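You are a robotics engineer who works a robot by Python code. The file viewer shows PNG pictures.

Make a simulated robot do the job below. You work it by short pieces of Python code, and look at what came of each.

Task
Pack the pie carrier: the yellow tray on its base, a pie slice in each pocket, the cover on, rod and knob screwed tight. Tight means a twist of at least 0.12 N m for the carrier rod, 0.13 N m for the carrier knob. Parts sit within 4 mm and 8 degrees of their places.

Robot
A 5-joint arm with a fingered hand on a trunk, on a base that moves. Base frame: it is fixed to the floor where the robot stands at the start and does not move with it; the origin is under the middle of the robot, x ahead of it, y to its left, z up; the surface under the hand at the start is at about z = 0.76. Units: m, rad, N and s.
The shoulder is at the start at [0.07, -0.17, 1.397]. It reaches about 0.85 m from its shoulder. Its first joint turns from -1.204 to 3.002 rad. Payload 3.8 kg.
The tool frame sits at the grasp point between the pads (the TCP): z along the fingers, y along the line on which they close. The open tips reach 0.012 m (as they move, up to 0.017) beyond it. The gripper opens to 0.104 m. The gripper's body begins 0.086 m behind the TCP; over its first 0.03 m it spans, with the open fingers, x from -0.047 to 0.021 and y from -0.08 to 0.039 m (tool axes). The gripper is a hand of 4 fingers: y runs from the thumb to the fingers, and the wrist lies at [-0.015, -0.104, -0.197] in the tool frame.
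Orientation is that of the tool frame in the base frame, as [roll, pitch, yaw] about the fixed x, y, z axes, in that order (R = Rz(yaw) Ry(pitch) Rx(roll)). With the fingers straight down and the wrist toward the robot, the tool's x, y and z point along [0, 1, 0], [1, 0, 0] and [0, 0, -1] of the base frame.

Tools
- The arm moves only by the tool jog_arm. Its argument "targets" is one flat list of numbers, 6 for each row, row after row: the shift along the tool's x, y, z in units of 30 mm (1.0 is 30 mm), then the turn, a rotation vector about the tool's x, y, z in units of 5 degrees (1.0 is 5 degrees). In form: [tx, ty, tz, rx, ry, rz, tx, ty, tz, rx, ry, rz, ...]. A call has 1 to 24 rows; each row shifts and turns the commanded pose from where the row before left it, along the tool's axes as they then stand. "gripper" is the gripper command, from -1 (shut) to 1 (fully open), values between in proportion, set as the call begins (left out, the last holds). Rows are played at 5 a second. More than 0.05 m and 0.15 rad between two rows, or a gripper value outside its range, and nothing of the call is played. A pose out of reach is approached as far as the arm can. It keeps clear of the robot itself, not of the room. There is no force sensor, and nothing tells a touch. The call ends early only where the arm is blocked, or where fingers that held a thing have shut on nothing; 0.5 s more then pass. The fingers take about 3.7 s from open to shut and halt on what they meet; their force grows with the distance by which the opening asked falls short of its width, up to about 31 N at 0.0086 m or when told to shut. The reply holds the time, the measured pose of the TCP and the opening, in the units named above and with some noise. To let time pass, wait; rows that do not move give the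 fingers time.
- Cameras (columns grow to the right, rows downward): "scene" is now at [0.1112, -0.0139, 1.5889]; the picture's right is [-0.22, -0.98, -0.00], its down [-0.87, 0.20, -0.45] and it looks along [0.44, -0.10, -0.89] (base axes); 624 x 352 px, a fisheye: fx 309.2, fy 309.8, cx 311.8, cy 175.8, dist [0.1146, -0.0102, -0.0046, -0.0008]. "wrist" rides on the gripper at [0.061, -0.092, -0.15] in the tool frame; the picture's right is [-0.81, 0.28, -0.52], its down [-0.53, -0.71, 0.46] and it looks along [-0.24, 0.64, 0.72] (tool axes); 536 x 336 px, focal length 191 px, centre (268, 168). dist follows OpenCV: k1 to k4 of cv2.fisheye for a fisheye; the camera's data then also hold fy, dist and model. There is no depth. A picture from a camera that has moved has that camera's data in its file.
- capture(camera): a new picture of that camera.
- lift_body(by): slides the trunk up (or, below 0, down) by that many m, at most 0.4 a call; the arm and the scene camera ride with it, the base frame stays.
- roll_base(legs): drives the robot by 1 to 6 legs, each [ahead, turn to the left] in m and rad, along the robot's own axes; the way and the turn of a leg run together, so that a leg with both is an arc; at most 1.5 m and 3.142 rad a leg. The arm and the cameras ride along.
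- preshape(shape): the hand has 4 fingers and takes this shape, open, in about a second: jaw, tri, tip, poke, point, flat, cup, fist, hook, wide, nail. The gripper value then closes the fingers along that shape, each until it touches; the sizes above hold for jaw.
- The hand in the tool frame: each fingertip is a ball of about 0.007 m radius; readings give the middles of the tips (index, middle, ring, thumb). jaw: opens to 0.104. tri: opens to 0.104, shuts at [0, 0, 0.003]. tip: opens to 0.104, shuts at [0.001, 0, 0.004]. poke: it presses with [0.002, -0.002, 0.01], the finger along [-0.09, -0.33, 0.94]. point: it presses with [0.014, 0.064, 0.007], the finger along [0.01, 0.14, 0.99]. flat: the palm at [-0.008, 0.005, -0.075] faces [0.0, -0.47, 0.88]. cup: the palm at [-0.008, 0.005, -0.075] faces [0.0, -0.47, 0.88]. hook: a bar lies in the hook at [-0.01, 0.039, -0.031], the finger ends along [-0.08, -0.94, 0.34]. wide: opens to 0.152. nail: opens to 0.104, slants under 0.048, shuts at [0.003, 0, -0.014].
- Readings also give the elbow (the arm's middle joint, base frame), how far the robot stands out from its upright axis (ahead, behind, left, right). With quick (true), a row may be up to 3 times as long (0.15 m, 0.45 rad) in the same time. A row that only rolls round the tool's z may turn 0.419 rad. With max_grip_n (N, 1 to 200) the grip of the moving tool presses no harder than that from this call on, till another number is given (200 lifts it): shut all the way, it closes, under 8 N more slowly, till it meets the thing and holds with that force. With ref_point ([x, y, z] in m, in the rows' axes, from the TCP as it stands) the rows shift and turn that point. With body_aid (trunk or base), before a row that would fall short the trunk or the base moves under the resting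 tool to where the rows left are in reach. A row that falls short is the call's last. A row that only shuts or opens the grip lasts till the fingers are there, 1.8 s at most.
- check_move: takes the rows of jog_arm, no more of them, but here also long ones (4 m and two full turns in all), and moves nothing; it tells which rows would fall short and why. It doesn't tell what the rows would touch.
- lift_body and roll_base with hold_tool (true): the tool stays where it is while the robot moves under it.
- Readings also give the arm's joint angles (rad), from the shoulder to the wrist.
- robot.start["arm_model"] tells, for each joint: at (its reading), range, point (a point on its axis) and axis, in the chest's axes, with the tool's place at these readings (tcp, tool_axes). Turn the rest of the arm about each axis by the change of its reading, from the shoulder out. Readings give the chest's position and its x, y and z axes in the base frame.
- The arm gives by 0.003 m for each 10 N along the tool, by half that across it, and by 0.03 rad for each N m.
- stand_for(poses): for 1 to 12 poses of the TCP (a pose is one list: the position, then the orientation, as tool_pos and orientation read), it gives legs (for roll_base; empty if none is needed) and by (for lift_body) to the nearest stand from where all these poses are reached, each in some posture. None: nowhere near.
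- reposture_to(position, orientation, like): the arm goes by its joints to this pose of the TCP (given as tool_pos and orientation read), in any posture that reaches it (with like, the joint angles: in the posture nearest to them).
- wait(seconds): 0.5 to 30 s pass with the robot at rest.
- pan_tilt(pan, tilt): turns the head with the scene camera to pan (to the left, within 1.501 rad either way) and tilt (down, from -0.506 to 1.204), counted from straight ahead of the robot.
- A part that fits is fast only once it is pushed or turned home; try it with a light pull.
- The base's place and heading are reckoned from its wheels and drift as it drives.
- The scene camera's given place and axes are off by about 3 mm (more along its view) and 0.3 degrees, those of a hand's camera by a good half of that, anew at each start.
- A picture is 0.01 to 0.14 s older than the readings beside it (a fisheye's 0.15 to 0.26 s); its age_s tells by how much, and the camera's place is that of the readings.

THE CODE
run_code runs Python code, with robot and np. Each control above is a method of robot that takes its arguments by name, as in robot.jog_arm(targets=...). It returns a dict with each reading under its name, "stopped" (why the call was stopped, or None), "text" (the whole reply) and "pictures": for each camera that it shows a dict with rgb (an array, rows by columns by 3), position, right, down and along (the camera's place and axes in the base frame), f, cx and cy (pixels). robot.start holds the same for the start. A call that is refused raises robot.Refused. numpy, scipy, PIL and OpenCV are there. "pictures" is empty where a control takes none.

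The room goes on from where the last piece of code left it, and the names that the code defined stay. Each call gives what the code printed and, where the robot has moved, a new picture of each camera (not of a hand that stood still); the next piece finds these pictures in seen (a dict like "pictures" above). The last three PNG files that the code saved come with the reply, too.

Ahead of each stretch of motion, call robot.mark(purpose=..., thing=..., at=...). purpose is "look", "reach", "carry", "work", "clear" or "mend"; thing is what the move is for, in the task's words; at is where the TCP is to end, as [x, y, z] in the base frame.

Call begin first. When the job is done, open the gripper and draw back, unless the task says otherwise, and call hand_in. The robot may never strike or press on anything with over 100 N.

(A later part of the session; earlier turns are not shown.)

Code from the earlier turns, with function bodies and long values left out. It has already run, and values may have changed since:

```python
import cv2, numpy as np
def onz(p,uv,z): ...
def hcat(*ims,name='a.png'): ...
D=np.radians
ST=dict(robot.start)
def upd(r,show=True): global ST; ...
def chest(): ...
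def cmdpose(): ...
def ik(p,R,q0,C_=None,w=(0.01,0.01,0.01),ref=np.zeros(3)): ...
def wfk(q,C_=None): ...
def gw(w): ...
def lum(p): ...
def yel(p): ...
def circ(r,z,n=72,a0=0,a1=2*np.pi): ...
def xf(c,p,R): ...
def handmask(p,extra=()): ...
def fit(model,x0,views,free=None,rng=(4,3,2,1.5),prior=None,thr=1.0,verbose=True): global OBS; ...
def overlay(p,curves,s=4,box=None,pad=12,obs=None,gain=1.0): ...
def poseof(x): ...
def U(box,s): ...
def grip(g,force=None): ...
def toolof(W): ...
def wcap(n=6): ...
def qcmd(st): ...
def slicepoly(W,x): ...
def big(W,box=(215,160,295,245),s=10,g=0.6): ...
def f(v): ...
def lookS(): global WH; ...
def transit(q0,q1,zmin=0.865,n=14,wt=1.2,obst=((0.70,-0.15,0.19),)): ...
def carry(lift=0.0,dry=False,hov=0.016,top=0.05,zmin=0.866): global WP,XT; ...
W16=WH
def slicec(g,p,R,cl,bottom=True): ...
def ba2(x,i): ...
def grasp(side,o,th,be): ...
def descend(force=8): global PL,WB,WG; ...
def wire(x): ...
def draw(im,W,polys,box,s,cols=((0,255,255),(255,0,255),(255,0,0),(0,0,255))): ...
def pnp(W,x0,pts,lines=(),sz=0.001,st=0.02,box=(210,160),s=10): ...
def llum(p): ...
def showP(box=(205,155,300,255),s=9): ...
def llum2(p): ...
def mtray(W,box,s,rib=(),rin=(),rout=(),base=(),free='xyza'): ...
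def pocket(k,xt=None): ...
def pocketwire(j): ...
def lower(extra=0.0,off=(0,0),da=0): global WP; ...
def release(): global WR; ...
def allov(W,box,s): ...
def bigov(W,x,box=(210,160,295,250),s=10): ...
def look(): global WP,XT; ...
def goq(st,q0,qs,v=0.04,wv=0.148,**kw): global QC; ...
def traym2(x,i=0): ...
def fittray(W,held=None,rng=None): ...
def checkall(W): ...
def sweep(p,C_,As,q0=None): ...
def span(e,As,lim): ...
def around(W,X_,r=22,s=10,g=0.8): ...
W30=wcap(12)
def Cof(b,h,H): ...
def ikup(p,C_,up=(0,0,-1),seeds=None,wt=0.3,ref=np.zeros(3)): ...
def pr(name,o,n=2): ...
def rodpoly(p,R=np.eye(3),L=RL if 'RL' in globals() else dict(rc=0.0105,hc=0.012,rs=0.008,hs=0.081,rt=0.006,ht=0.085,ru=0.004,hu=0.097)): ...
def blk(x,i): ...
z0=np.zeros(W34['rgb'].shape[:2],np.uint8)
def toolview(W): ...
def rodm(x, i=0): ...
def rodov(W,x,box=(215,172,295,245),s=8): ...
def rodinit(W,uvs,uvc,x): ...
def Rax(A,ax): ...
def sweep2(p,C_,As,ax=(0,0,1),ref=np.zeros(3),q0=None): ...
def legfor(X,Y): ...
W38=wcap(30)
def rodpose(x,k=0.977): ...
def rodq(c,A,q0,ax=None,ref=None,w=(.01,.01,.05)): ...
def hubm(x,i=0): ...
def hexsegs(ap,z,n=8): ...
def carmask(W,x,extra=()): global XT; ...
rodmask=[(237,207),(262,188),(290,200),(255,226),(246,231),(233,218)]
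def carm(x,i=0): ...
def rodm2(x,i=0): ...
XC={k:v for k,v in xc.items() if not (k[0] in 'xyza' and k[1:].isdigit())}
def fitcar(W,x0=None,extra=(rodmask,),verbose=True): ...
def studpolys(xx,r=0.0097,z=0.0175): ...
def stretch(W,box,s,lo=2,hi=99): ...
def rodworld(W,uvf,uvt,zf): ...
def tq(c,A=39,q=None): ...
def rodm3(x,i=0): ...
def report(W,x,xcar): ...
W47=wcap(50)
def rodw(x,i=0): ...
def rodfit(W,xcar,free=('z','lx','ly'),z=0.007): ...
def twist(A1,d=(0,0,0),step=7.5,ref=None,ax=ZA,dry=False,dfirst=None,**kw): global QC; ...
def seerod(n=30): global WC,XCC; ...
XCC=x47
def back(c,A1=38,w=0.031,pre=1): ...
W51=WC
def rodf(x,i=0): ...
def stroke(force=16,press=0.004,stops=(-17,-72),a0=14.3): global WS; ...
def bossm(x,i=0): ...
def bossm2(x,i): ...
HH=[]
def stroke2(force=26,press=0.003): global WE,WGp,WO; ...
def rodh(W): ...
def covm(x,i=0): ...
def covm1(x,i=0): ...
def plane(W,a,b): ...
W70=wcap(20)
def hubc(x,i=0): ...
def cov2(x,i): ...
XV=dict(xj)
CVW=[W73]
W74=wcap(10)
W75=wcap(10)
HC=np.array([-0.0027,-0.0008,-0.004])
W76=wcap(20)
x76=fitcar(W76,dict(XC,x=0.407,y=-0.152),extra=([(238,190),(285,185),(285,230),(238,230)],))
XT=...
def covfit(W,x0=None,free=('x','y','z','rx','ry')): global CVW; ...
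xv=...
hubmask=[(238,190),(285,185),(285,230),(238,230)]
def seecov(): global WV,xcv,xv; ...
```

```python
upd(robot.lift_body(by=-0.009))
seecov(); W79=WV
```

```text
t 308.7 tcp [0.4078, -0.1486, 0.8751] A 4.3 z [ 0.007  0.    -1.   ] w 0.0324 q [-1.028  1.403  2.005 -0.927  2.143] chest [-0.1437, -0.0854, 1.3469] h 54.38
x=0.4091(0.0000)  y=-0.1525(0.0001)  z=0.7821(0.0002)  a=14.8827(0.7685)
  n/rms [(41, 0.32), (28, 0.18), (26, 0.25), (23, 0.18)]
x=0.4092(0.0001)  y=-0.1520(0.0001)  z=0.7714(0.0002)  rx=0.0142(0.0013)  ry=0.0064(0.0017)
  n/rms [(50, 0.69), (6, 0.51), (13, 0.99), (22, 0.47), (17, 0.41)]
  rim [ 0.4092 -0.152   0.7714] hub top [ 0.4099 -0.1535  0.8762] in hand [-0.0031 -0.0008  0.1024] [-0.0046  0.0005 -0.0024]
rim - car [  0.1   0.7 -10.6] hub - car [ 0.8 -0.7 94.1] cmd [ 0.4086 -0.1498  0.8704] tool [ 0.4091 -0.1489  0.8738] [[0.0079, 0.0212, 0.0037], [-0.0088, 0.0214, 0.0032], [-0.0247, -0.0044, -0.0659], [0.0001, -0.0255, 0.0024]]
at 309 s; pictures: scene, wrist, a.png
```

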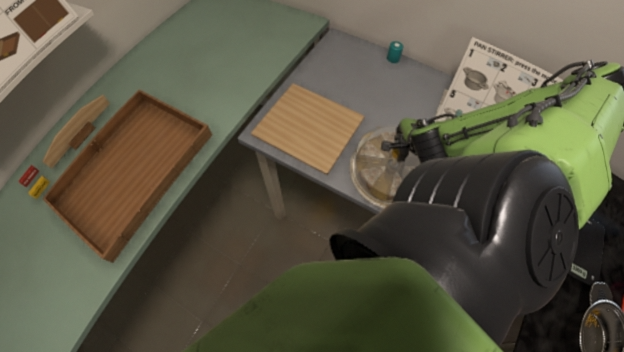

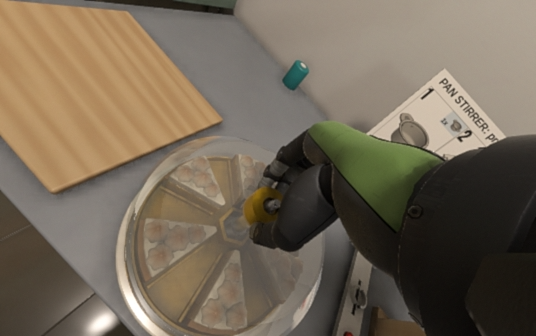

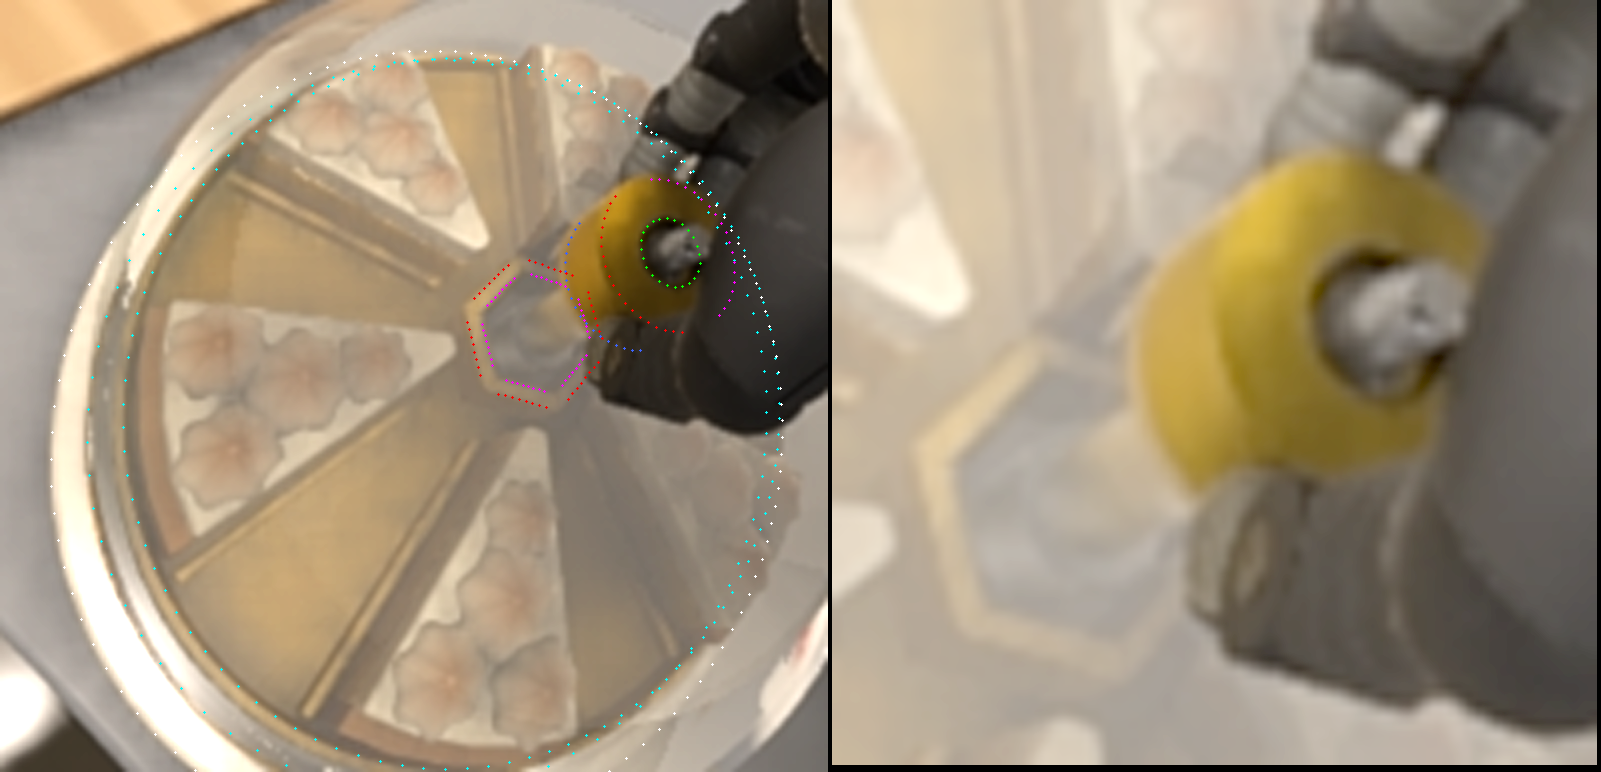

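```python
robot.mark(purpose='clear',thing='cover',at=[0.409,-0.15,0.935])
grip(gw(0.056))
W80=wcap(20)
upd(robot.lift_body(by=0.065))
W81=wcap(30)
KN=np.array([0.283,-0.321,0.775])
hcat(around(W38,KN,26,8),around(W47,KN,26,8),around(W51,KN,26,8),around(W16,KN,16,13),name='b.png')
hcat(big(W80,(210,170,295,255),8),big(W81,(190,180,275,265),8),name='a.png')
```

```text
t 310.2 tcp [0.4096, -0.1485, 0.8726] A 4.4 z [ 0.005  0.    -1.   ] w 0.0582 q [-1.016  1.382  2.005 -0.927  2.117] chest [-0.1403, -0.0839, 1.3495] h 54.41
[[0.009, 0.0359, 0.0034], [-0.0092, 0.0358, 0.0031], [-0.0246, -0.008, -0.056], [0.001, -0.0381, 0.0028]]
t 311.6 tcp [0.4073, -0.1505, 0.9357] A 4.3 z [ 0.001  0.    -1.   ] w 0.0554 q [-1.019  1.381  2.002 -0.922  2.117] chest [-0.1402, -0.0852, 1.4121] h 54.40
box 149 240; box 315 284; box 320 284; box 243 54;
at 312 s; pictures: scene, wrist, b.png, a.png
```

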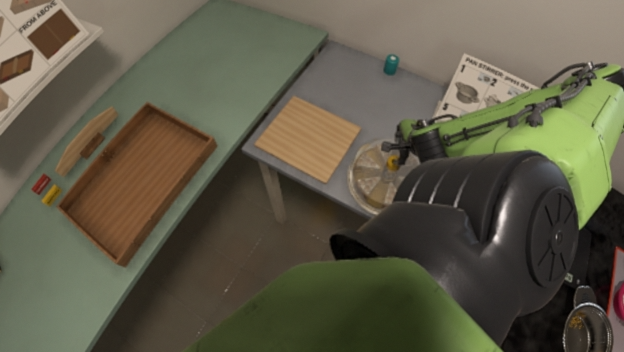

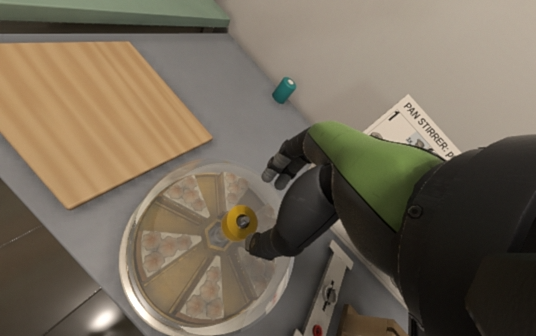

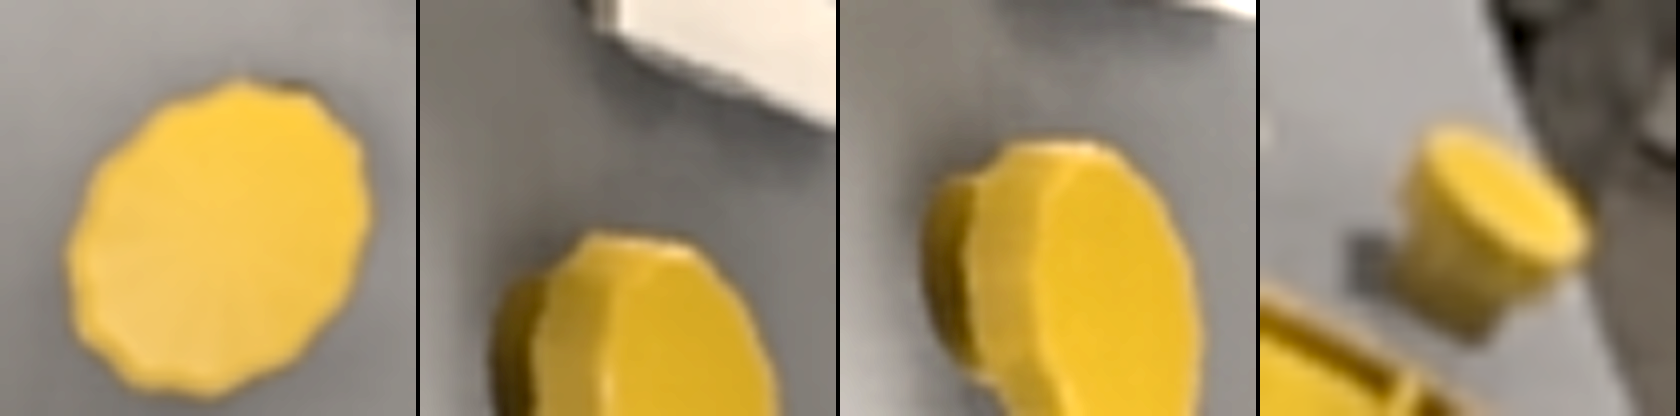

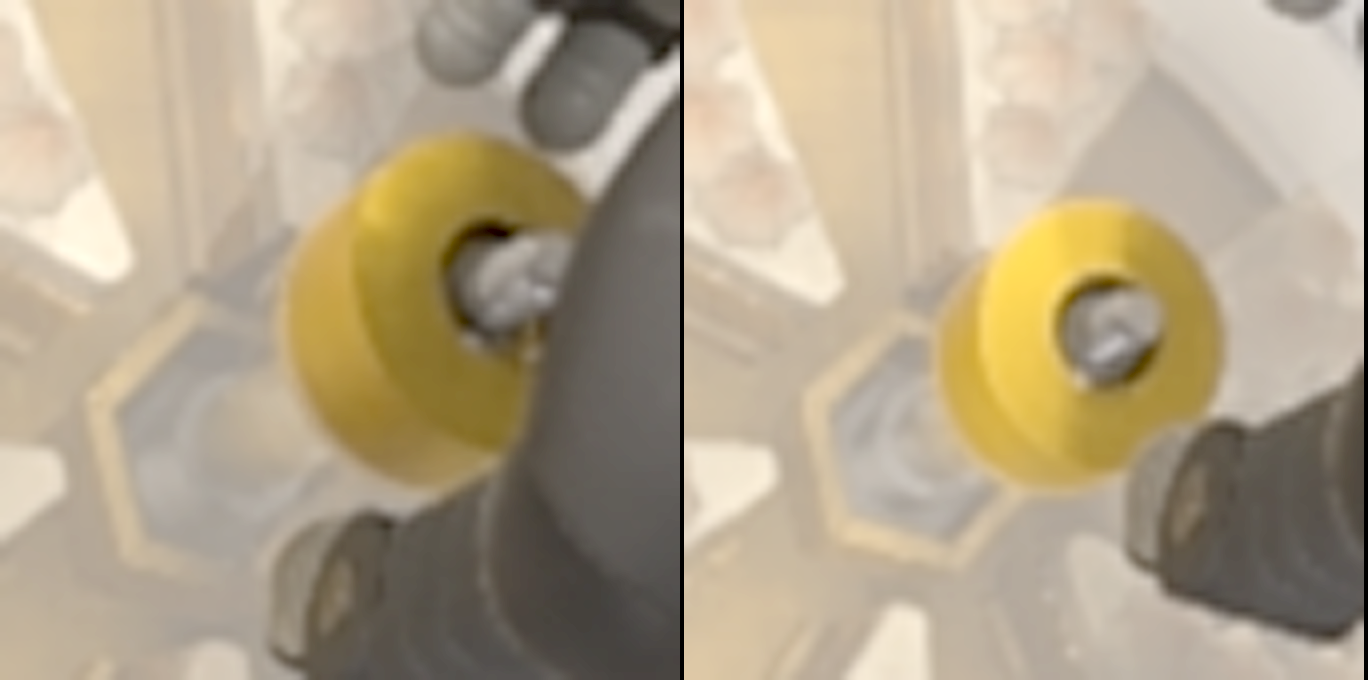

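```python
def shifted(W,ref=(0.406,-0.152,0.7825),x0=None,extra=(rodmask,)):
    xx=fitcar(W,x0 or dict(XC,x=0.407,y=-0.153),extra=extra,verbose=False); d=np.array(ref)-[xx[k] for k in 'xyz']; print('shift',d)
    return dict(W,position=np.array(W['position'])+d)
KV=[shifted(W38,x0=dict(XC,x=0.4074,y=-0.1575)),shifted(W30,x0=dict(XC,x=0.4074,y=-0.1575)),shifted(W51),shifted(W47)]
for W in KV: W['mask']=z0.copy()
cv2.fillPoly(KV[1]['mask'],[np.array([(215,195),(250,195),(262,250),(243,238)],np.int32)],1)
def knobm(x,i=0):
    p,R=poseof(x); c=np.array(KV[i]['position']); v=R.T@(c-p); a=np.arctan2(v[1],v[0]); tn=np.hypot(v[0],v[1])/v[2]
    o=[(*xf(circ(x['rk'],x['hk'],30,a+D(85),a+D(275)),p,R),'in',yel),(*xf(circ(x['rk'],x['hl'],30,a-D(80),a+D(80)),p,R),'in',yel)]
    if tn>0.5: o+=[(*xf(circ(x['rn'],0,16,a-D(45),a+D(45)),p,R),'in',yel)]
    return o
XK=fit(knobm,dict(x=0.281,y=-0.318,z=0.759,rk=0.0185,hk=0.024,hl=0.013,rn=0.014),KV,rng=(5,3,2,1.5),thr=0.5)
XK=fit(knobm,XK,KV,rng=(2,1.5),thr=0.5,prior={'z':(0.7595,0.0003)})
hcat(*[overlay(W,knobm(XK,i),6,gain=1.4) for i,W in enumerate(KV)],name='a.png')
# stud tip on the rod
x81=fitcar(W81,dict(XC,x=0.408,y=-0.153),extra=([(220,203),(260,203),(260,243),(220,243)],)); x80=fitcar(W80,dict(XC,x=0.408,y=-0.153),extra=(hubmask,))
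for W,xx in ((W80,x80),(W81,x81)):
    CVW=[W]; m=handmask(W); m[180:226,235:279]=0
    fit(hubc,dict(XV,x=xx['x'],y=xx['y'],z=xx['z']-0.009),[dict(W,mask=m)],free=list('xyz'),rng=(3,2,1.5),thr=0.5)
for z in (0.885,0.888,0.891): print(onz(W81,U((190,180),8)(1132-684,315),z))
```

```text
shift [-0.0014  0.0055  0.0007]
shift [-0.0053  0.0042  0.0011]
shift [-0.      0.0015  0.0003]
shift [ 0.001   0.0008 -0.0007]
x=0.2809(0.0001)  y=-0.3169(0.0001)  z=0.7616(0.0013)  rk=0.0206(0.0001)  hk=0.0258(0.0013)  hl=0.0099(0.0013)  rn=0.0166(0.0011)
  n/rms [(25, 0.68), (14, 0.98), (6, 0.67), (30, 0.54), (19, 0.29), (18, 0.67), (16, 0.38), (10, 0.63), (13, 0.36), (11, 0.23)]
x=0.2810(0.0001)  y=-0.3171(0.0001)  z=0.7597(0.0004)  rk=0.0204(0.0001)  hk=0.0277(0.0004)  hl=0.0115(0.0004)  rn=0.0150(0.0004)
  n/rms [(24, 0.58), (10, 0.77), (6, 0.46), (30, 0.52), (19, 0.3), (19, 0.53), (16, 0.33), (10, 0.62), (14, 0.37), (11, 0.22)]
x=0.4087(0.0001)  y=-0.1519(0.0001)  z=0.7813(0.0002)  a=15.1279(0.8364)
  n/rms [(34, 0.35), (34, 0.28), (28, 0.28), (30, 0.17)]
x=0.4091(0.0000)  y=-0.1535(0.0001)  z=0.7825(0.0002)  a=15.7422(0.8816)
  n/rms [(38, 0.31), (27, 0.2), (25, 0.36), (21, 0.23)]
x=0.4105(0.0004)  y=-0.1545(0.0002)  z=0.7714(0.0007)
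  n/rms [(7, 0.14), (12, 0.98), (20, 0.57), (16, 0.23)]
x=0.4075(0.0003)  y=-0.1519(0.0002)  z=0.7751(0.0007)
  n/rms [(18, 0.09), (16, 0.65), (22, 0.45), (20, 0.38)]
[ 0.4091 -0.153   0.885 ]
[ 0.4077 -0.1521  0.888 ]
[ 0.4062 -0.1513  0.891 ]
at 312 s; pictures: a.png
```

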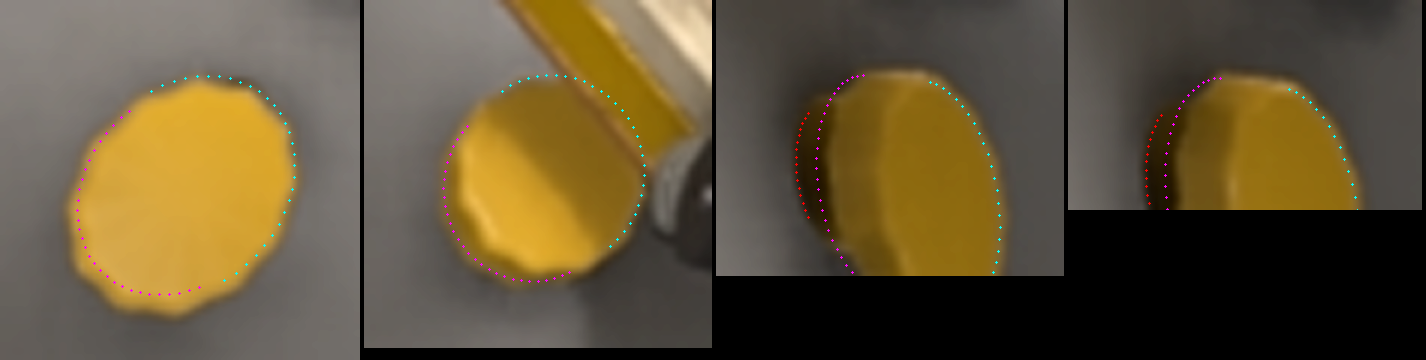

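```python
for uv in [(196,229),(240,246),(203,217)]: print(onz(KV[0],uv,0.775),onz(KV[0],uv,0.79))
KP=np.array([0.280,-0.317,0.7855]); KR=np.array([-0.0025,-0.0005,0])
o=ikup(KP,chest(),ref=KR); pr('knob',o,2); qg=o[0][0]
o=ikup(KP+[0,0,0.04],chest(),ref=KR,seeds=[qg]); pr('hover',o,1); qh=o[0][0]
qh2=ik(wfk(qh)[0]+[0.01,0.012,0.04],wfk(qh)[1],qh)[0]
st=cmdpose(); q0=qcmd(st)
qs=transit(q0,qh2,0.865,obst=())+[qh]
goq(st,q0,qs,dry=True)
```

```text
[ 0.3306 -0.3336  0.775 ] [ 0.3275 -0.3319  0.79  ]
[ 0.3097 -0.402   0.775 ] [ 0.3077 -0.3969  0.79  ]
[ 0.3489 -0.3409  0.775 ] [ 0.3449 -0.3389  0.79  ]
   knob [-0.77  0.62  1.6  -1.23  2.38] ep 0.0000 tilt err 0.0 A -62
   hover [-0.91  0.72  1.78 -1.24  2.4 ] ep 0.0000 tilt err 0.0 A -55
  z 0.826..0.931 maxtilt 3 elbow zmin 1.23
    [ 0.402 -0.161  0.931] A 1 tilt 0 [-1.02  1.34  2.   -0.95  2.14]
    [ 0.389 -0.183  0.922] A -7 tilt 1 [-1.02  1.26  2.01 -1.02  2.18]
    [ 0.375 -0.204  0.913] A -15 tilt 1 [-1.02  1.19  2.01 -1.09  2.23]
    [ 0.361 -0.224  0.904] A -22 tilt 1 [-1.01  1.11  2.01 -1.15  2.27]
    [ 0.346 -0.244  0.895] A -30 tilt 1 [-1.01  1.04  2.   -1.2   2.33]
    [ 0.33  -0.264  0.886] A -37 tilt 2 [-1.    0.97  1.98 -1.25  2.38]
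    [ 0.312 -0.283  0.876] A -45 tilt 2 [-1.    0.9   1.96 -1.3   2.44]
    [ 0.294 -0.302  0.867] A -53 tilt 3 [-0.99  0.83  1.94 -1.34  2.5 ]
    [ 0.286 -0.313  0.835] A -54 tilt 1 [-0.93  0.75  1.82 -1.27  2.43]
    [ 0.282 -0.316  0.826] A -55 tilt 0 [-0.91  0.72  1.78 -1.24  2.4 ]
rows 10 max 0.034 0.133 every row is in reach
at 312 s; pictures: scene, wrist
```

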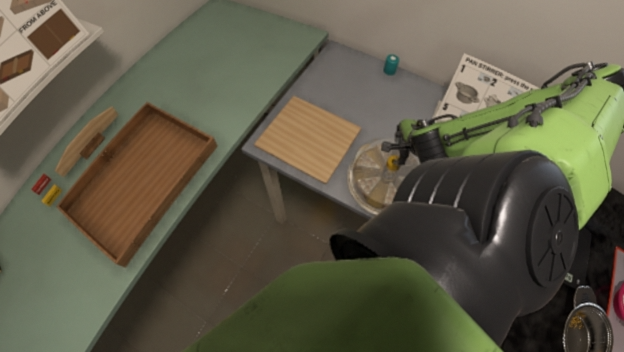

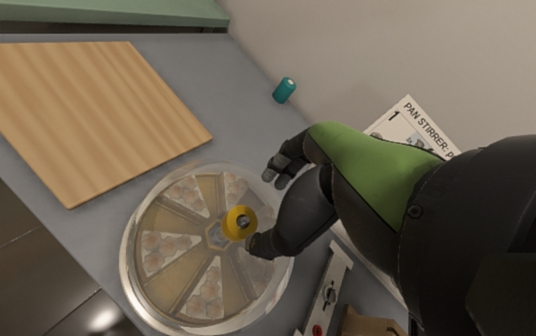

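```python
robot.mark(purpose='reach',thing='carrier knob',at=[float(a) for a in wfk(qg)[0]])
goq(st,q0,qs)
W82=wcap(20); KV=[dict(W82,mask=handmask(W82))]
def knobm(x,i=0):
    p,R=poseof(x); c=np.array(KV[i]['position']); v=R.T@(c-p); a=np.arctan2(v[1],v[0])
    return [(*xf(circ(x['rk'],x['hk'],40,a+D(85),a+D(275)),p,R),'in',yel),(*xf(circ(x['rk'],x['hl'],40,a-D(80),a+D(80)),p,R),'in',yel)]
print(toolof(W82)[0]); x82=fitcar(W82,dict(XC,x=0.407,y=-0.153),extra=())
hcat(big(W82,(205,160,305,270),9),name='a.png')
```

```text
z 0.826..0.931 maxtilt 3 elbow zmin 1.23
rows 10 max 0.034 0.133 every row is in reach
t 314.7 tcp [0.282, -0.3161, 0.8239] A -54.5 z [ 0.002  0.002 -1.   ] w 0.0554 q [-0.909  0.723  1.773 -1.236  2.402] chest [-0.1403, -0.0852, 1.4121] h 54.41
[ 0.283  -0.3157  0.8253]
x=0.4062(0.0001)  y=-0.1518(0.0001)  z=0.7838(0.0002)  a=14.4560(0.5176)
  n/rms [(33, 0.3), (16, 0.31), (8, 0.12)]
at 315 s; pictures: scene, wrist, a.png
```

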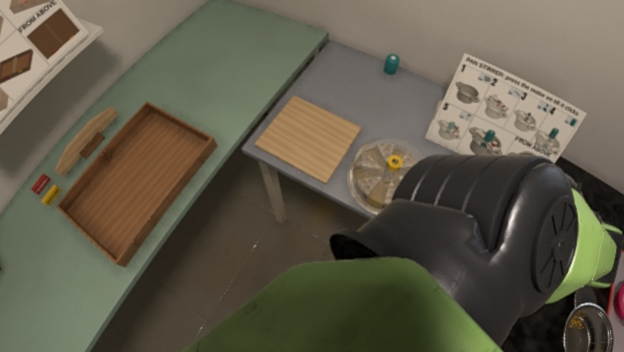

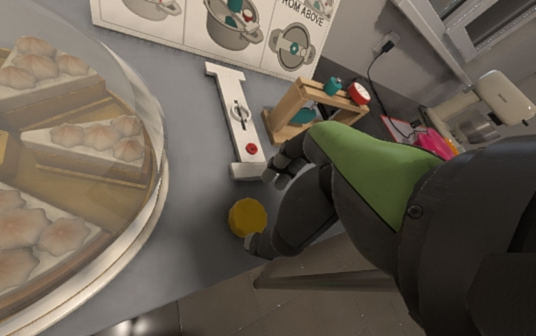

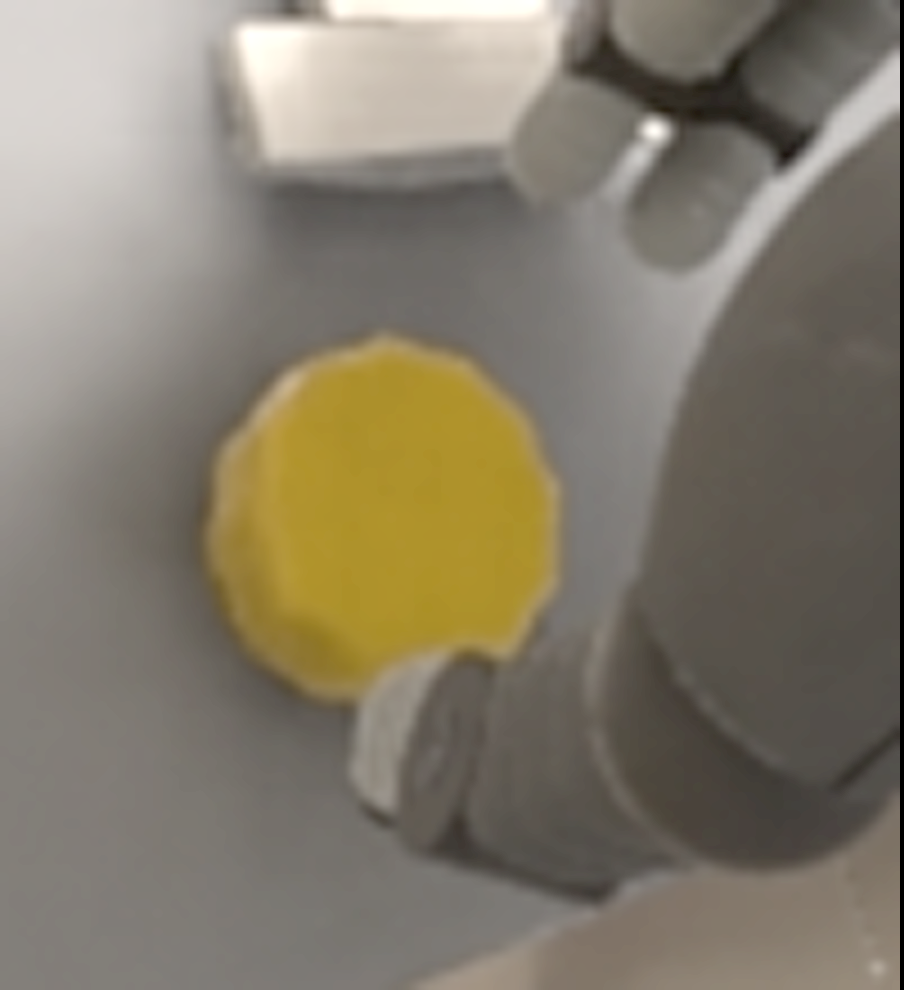

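```python
def chroma(p):
    a=p['rgb'].astype(float); return 200*((a[...,0]+a[...,1])/2-a[...,2])/(a.sum(2)/1.5+10)
def poly12(r,z,a0,a1,n=48):
    a=np.linspace(a0,a1,n); k=np.round((a-np.pi/12)/(np.pi/6)); an=k*np.pi/6+np.pi/12; rr=r*np.cos(np.pi/12)/np.cos(a-an)
    return np.c_[rr*np.cos(a),rr*np.sin(a),np.full(n,z)],np.c_[-np.sin(an),np.cos(an),0*a]
def knobm(x,i=0):
    p,R=poseof(x); p=p+[x.get('dx%d'%i,0),x.get('dy%d'%i,0),0]; c=np.array(KV[i]['position']); v=R.T@(c-p); a=np.arctan2(v[1],v[0]); tn=np.hypot(v[0],v[1])/v[2]
    side=KV[i].get('side')
    o=[(*xf(circ(x['rk'],x['hk'],40,a+D(85),a+D(275)),p,R),'in',yel),(*xf(circ(x['rk'],x['hl'],40,a-D(80),a+D(80)),p,R),'in',lum if side else yel)]
    if side: o+=[(*xf(circ(x['rn'],0,16,a-D(45),a+D(45)),p,R),'in',chroma),(*xf(circ(x['rk']-0.0007,x['hk']+0.0005,16,a-D(45),a+D(45)),p,R),'in',lum)]
    return o
KV=[shifted(W82,extra=()),shifted(W38,x0=dict(XC,x=0.4074,y=-0.1575)),shifted(W30,x0=dict(XC,x=0.4074,y=-0.1575)),shifted(W51),shifted(W47)]
for i,W in enumerate(KV): W['mask']=z0.copy(); W['side']=i>2
cv2.fillPoly(KV[2]['mask'],[np.array([(215,195),(250,195),(262,250),(243,238)],np.int32)],1); cv2.fillPoly(KV[0]['mask'],[np.array([(242,238),(250,230),(264,229),(264,250),(242,250)],np.int32)],1)
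x0=dict(x=0.280,y=-0.317,z=0.7595,rk=0.0205,hk=0.027,hl=0.016,rn=0.015); pri={'z':(0.7595,0.0002)}
for i in range(5):
    for k in ('dx','dy'): x0[k+str(i)]=0; pri[k+str(i)]=(0,0.0004)
XK=fit(knobm,x0,KV,rng=(4,3,2,1.5),thr=0.5,prior=pri)
hcat(*[overlay(W,knobm(XK,i),5,gain=1.5) for i,W in enumerate(KV)],name='a.png')
hcat(big(W82,(0,20,190,336),4),name='b.png')
```

```text
shift [-0.0002 -0.0002 -0.0013]
shift [-0.0014  0.0055  0.0007]
shift [-0.0053  0.0042  0.0011]
shift [-0.      0.0015  0.0003]
shift [ 0.001   0.0008 -0.0007]
x=0.2807(0.0003)  y=-0.3174(0.0004)  z=0.7595(0.0002)  rk=0.0215(0.0001)  hk=0.0269(0.0006)  hl=0.0151(0.0006)  rn=0.0157(0.0006)  dx0=-0.0001(0.0003)  dy0=0.0010(0.0004)  dx1=-0.0019(0.0003)  dy1=0.0006(0.0004)  dx2=0.0007(0.0004)  dy2=-0.0000(0.0003)  dx3=-0.0001(0.0003)  dy3=-0.0006(0.0006)  dx4=0.0002(0.0003)  dy4=-0.0008(0.0006)
  n/rms [(31, 0.61), (26, 0.31), (40, 0.44), (40, 0.44), (9, 1.09), (40, 0.45), (25, 0.6), (31, 0.41), (16, 0.35), (15, 0.65), (15, 0.88), (22, 0.28), (11, 0.14), (9, 0.54)]
at 315 s; pictures: a.png, b.png
```

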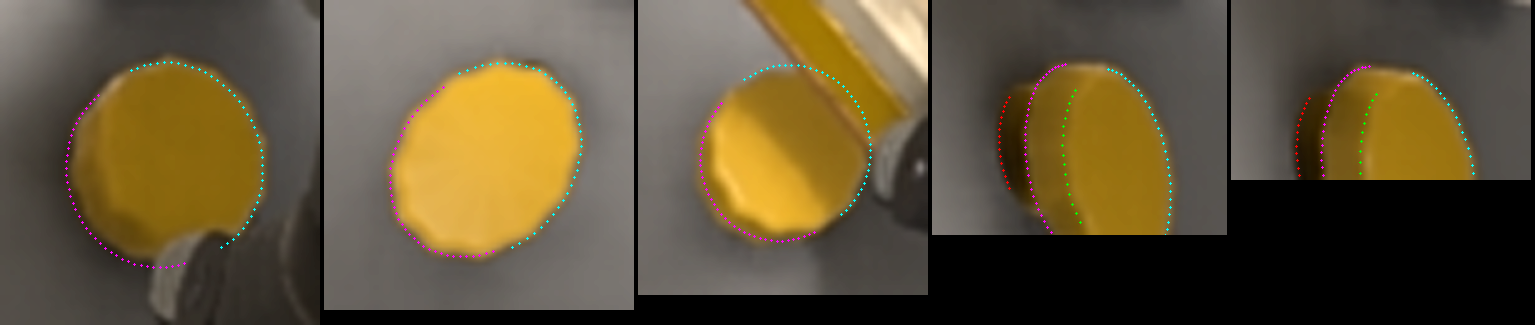

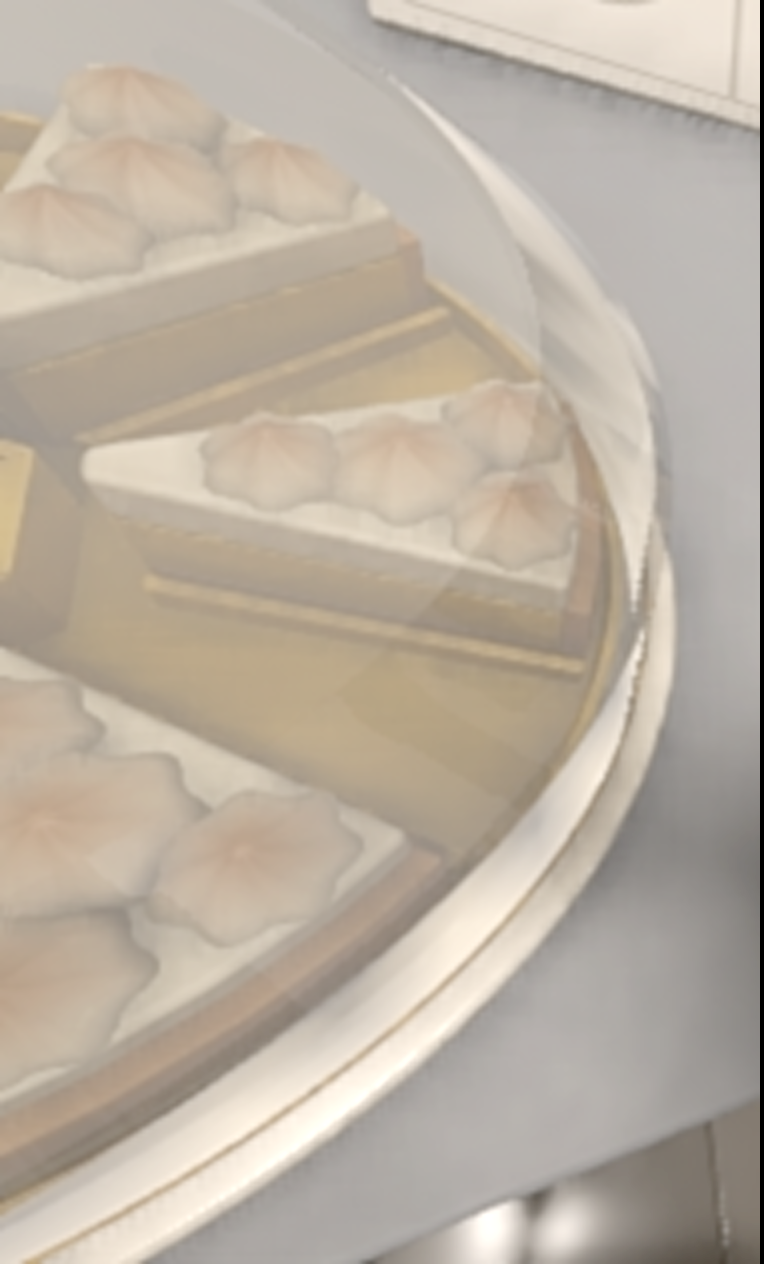

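```python
st=cmdpose(); q0=qcmd(st); off=st[0]-toolof(W82)[0]; print(off)
KP=np.array([0.2808,-0.3164,0.786])+off
qg=ikup(KP,chest(),ref=KR,seeds=[qg])[0][0]; qm=ikup(KP+[0,0,0.022],chest(),ref=KR,seeds=[qg])[0][0]
goq(st,q0,[qm,qg],v=0.012)
W83=wcap(20)
XK={k:v for k,v in XK.items() if k[0]!='d'}
thumbpoly=[(243,238),(252,228),(272,226),(272,260),(243,260)]
def knobfit(W,x0,free=('x','y'),poly=thumbpoly):
    global KV
    m=z0.copy(); cv2.fillPoly(m,[np.array(poly,np.int32)],1); cv2.fillPoly(m,[np.array([(274,230),(277,205),(284,188),(300,170),(330,230)],np.int32)],1); KV=[dict(W,mask=m)]
    x=fit(knobm,x0,KV,free=list(free),rng=(4,3,2,1.5),thr=0.5); tp,tR=toolof(W); p,R=poseof(x); print('  in hand foot',tR.T@(p-tp),'top',tR.T@(p+R[:,2]*x['hk']-tp)); return x
x83=fitcar(W83,dict(XC,x=0.407,y=-0.153),extra=())
k83=knobfit(W83,dict(XK,z=x83['z']-0.023),('x','y','rk')); tp,tR=toolof(W83); hc=tR.T@(poseof(k83)[0]-tp)
im=overlay(W83,knobm(k83),8,gain=1.5)
if np.hypot(hc[0]-KR[0],hc[1]-KR[1])<0.0025: grip(-1,12)
W84=wcap(30)
hcat(im,big(W84,(220,160,310,255),8),name='a.png')
```

```text
[-0.0006  0.0001  0.0005]
  z 0.786..0.821 maxtilt 0 elbow zmin 1.19
rows 5 max 0.010 0.034 every row is in reach
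t 316.1 tcp [0.2831, -0.316, 0.7866] A -61.8 z [ 0.001 -0.    -1.   ] w 0.0554 q [-0.77   0.618  1.6   -1.225  2.379] chest [-0.1403, -0.0852, 1.4121] h 54.41
x=0.3229(0.0086)  y=-0.1313(0.0059)  z=0.8915(0.0119)  a=-27.5653(0.0000)
  n/rms [(3, 0.0)]
x=0.2793(0.0001)  y=-0.3139(0.0001)  rk=0.0215(0.0001)
  n/rms [(23, 0.9), (27, 0.53)]
  in hand foot [-0.0026 -0.0033 -0.0831] top [-0.0026 -0.0033 -0.11  ]
at 316 s; pictures: scene, wrist, a.png
```

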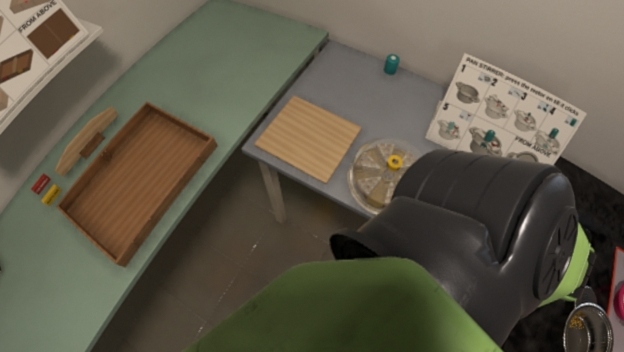

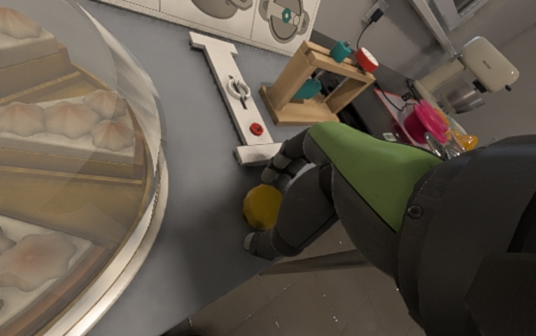

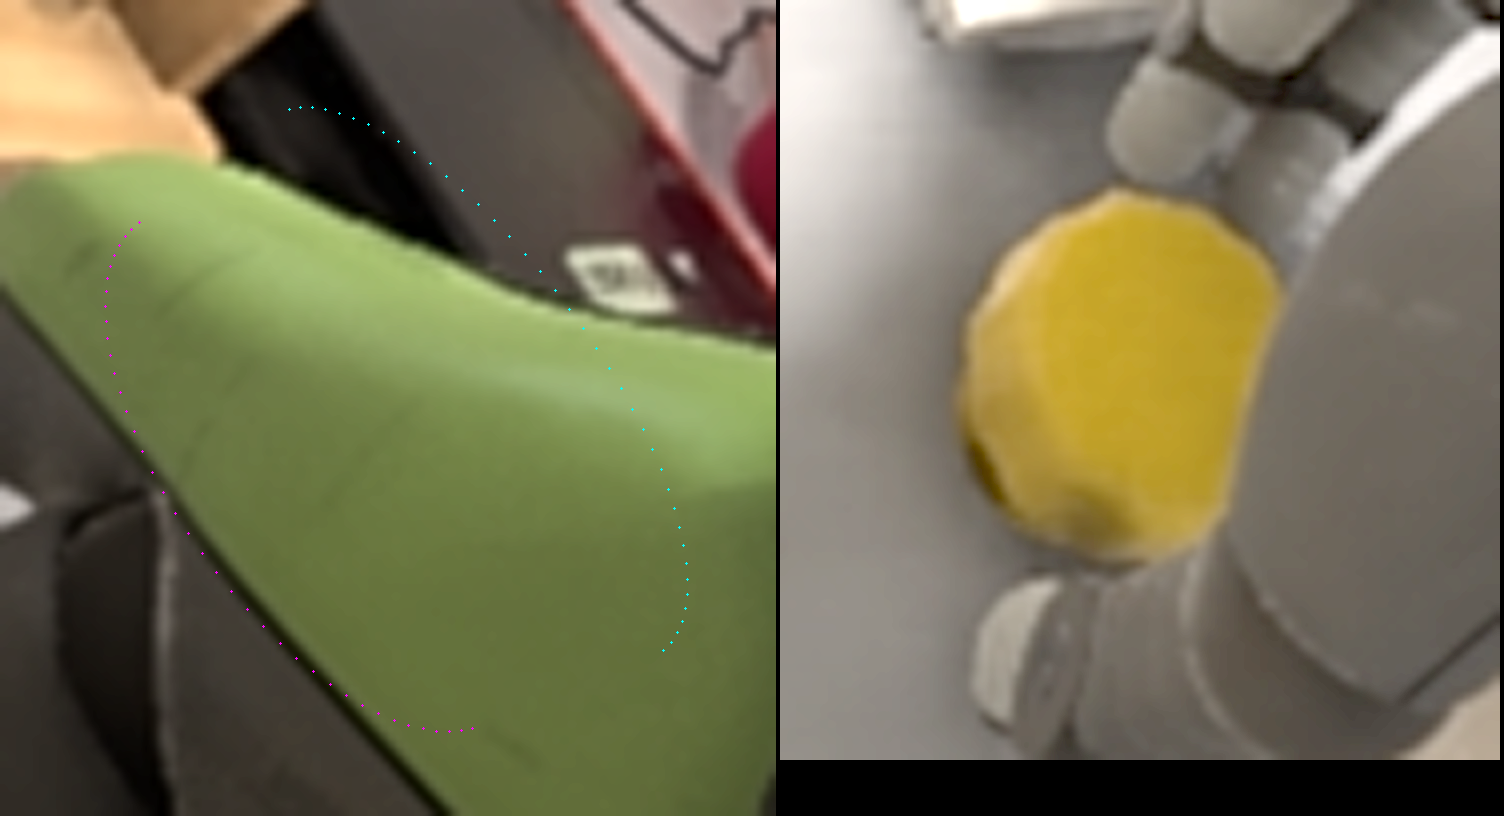

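```python
def rb(p):
    a=p['rgb'].astype(float); return (a[...,0]+a[...,1])/2-a[...,2]
def knobm(x,i=0):
    p,R=poseof(x); p=p+[x.get('dx%d'%i,0),x.get('dy%d'%i,0),0]; c=np.array(KV[i]['position']); v=R.T@(c-p); a=np.arctan2(v[1],v[0])
    return [(*xf(poly12(x['rk'],x['hk'],a+D(85),a+D(275)),p,R),'in',rb),(*xf(poly12(x['rk'],x['hl'],a-D(85),a+D(85)),p,R),'in',rb)]
m82=z0.copy(); cv2.fillPoly(m82,[np.array([(242,238),(250,230),(264,229),(264,250),(242,250)],np.int32)],1)
m84=z0.copy(); cv2.fillPoly(m84,[np.array([(272,228),(277,205),(281,194),(300,170),(330,230)],np.int32)],1)
KV=[dict(W84,mask=m84),dict(W82,mask=m82)]
best=[]
for a in (0,10,20):
    best.append(fit(knobm,dict(XK,z=0.760,a=a,rk=0.0215,hl=0.017,dx1=0,dy1=0),KV,free=['x','y','z','a','rk','hl','dx1','dy1'],rng=(3,2,1.5),thr=0.5,prior={'z':(0.760,0.0005),'dx1':(0,0.0004),'dy1':(0,0.0004)}))
k84=best[1]; tp,tR=toolof(W84); print(tp,tR.T@(poseof(k84)[0]-tp))
hcat(*[overlay(W,knobm(k84,i),10,gain=1.6) for i,W in enumerate(KV)],name='a.png')
```

```text
x=0.2814(0.0001)  y=-0.3183(0.0004)  z=0.7598(0.0005)  a=6.5231(0.6669)  rk=0.0213(0.0001)  hl=0.0120(0.0004)  dx1=-0.0002(0.0001)  dy1=-0.0003(0.0001)
  n/rms [(22, 0.16), (48, 0.5), (42, 0.11), (38, 0.24)]
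x=0.2814(0.0001)  y=-0.3183(0.0004)  z=0.7598(0.0005)  a=6.4966(0.6672)  rk=0.0213(0.0001)  hl=0.0120(0.0004)  dx1=-0.0001(0.0001)  dy1=-0.0003(0.0001)
  n/rms [(22, 0.16), (48, 0.51), (42, 0.11), (38, 0.24)]
x=0.2814(0.0001)  y=-0.3183(0.0004)  z=0.7598(0.0005)  a=6.5167(0.6658)  rk=0.0213(0.0001)  hl=0.0120(0.0004)  dx1=-0.0001(0.0001)  dy1=-0.0003(0.0001)
  n/rms [(22, 0.16), (48, 0.5), (42, 0.1), (38, 0.24)]
[ 0.2832 -0.3155  0.7855] [-0.0029  0.0017  0.0256]
at 316 s; pictures: a.png
```

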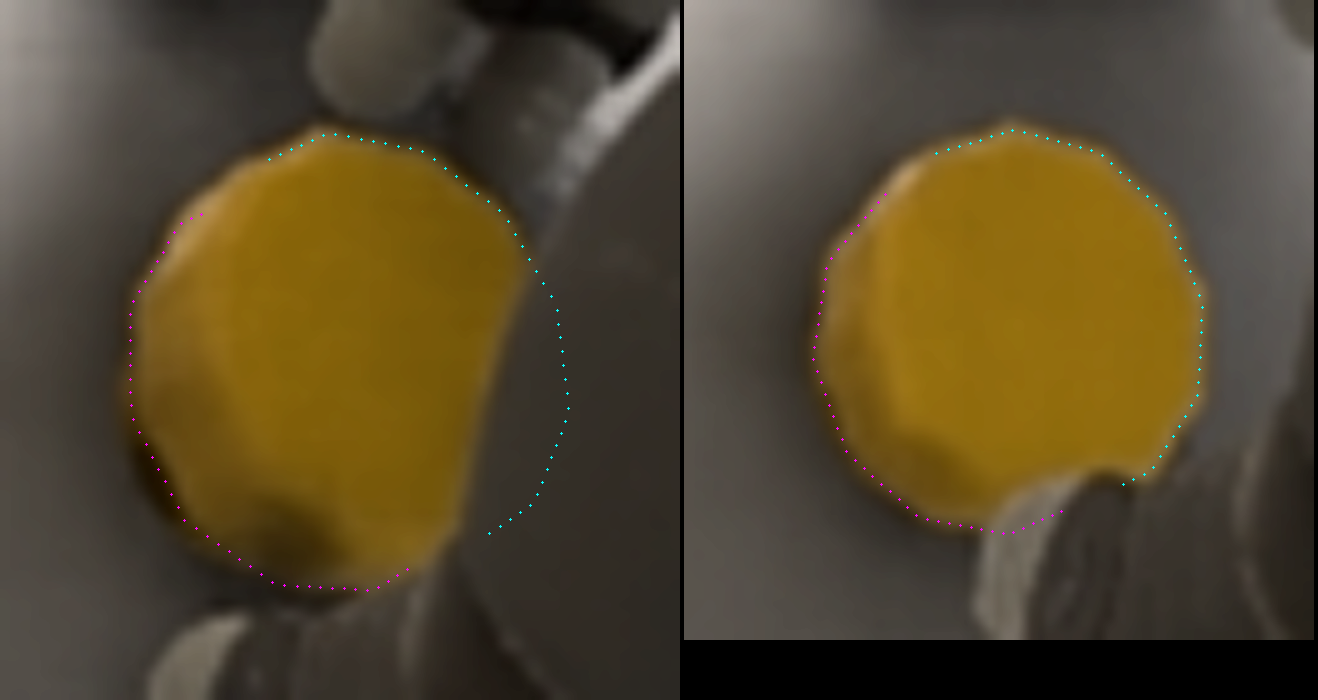

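```python
grip(-1,12)
W85=wcap(30); XK={k:v for k,v in k84.items() if k[0]!='d'}
thumbpoly=[(243,238),(250,224),(272,222),(272,260),(243,260)]
k85=knobfit(W85,XK,('x','y','a'),thumbpoly)
hcat(overlay(W85,knobm(k85),10,gain=1.6),big(W85,(220,160,310,255),8),name='a.png')
```

```text
t 317.8 tcp [0.2834, -0.316, 0.7868] A -61.8 z [ 0.001 -0.    -1.   ] w 0.0352 q [-0.77   0.618  1.602 -1.225  2.379] chest [-0.1403, -0.0852, 1.4121] h 54.41
[[0.0086, 0.0228, 0.0044], [-0.0087, 0.0227, 0.0027], [-0.025, -0.0063, -0.061], [-0.0002, -0.026, 0.0034]]
x=0.2810(0.0001)  y=-0.3181(0.0001)  a=6.1886(1.3135)
  n/rms [(22, 0.2), (28, 0.49)]
  in hand foot [-0.0035  0.001   0.0258] top [-0.0034  0.001  -0.0011]
at 318 s; pictures: scene, wrist, a.png
```

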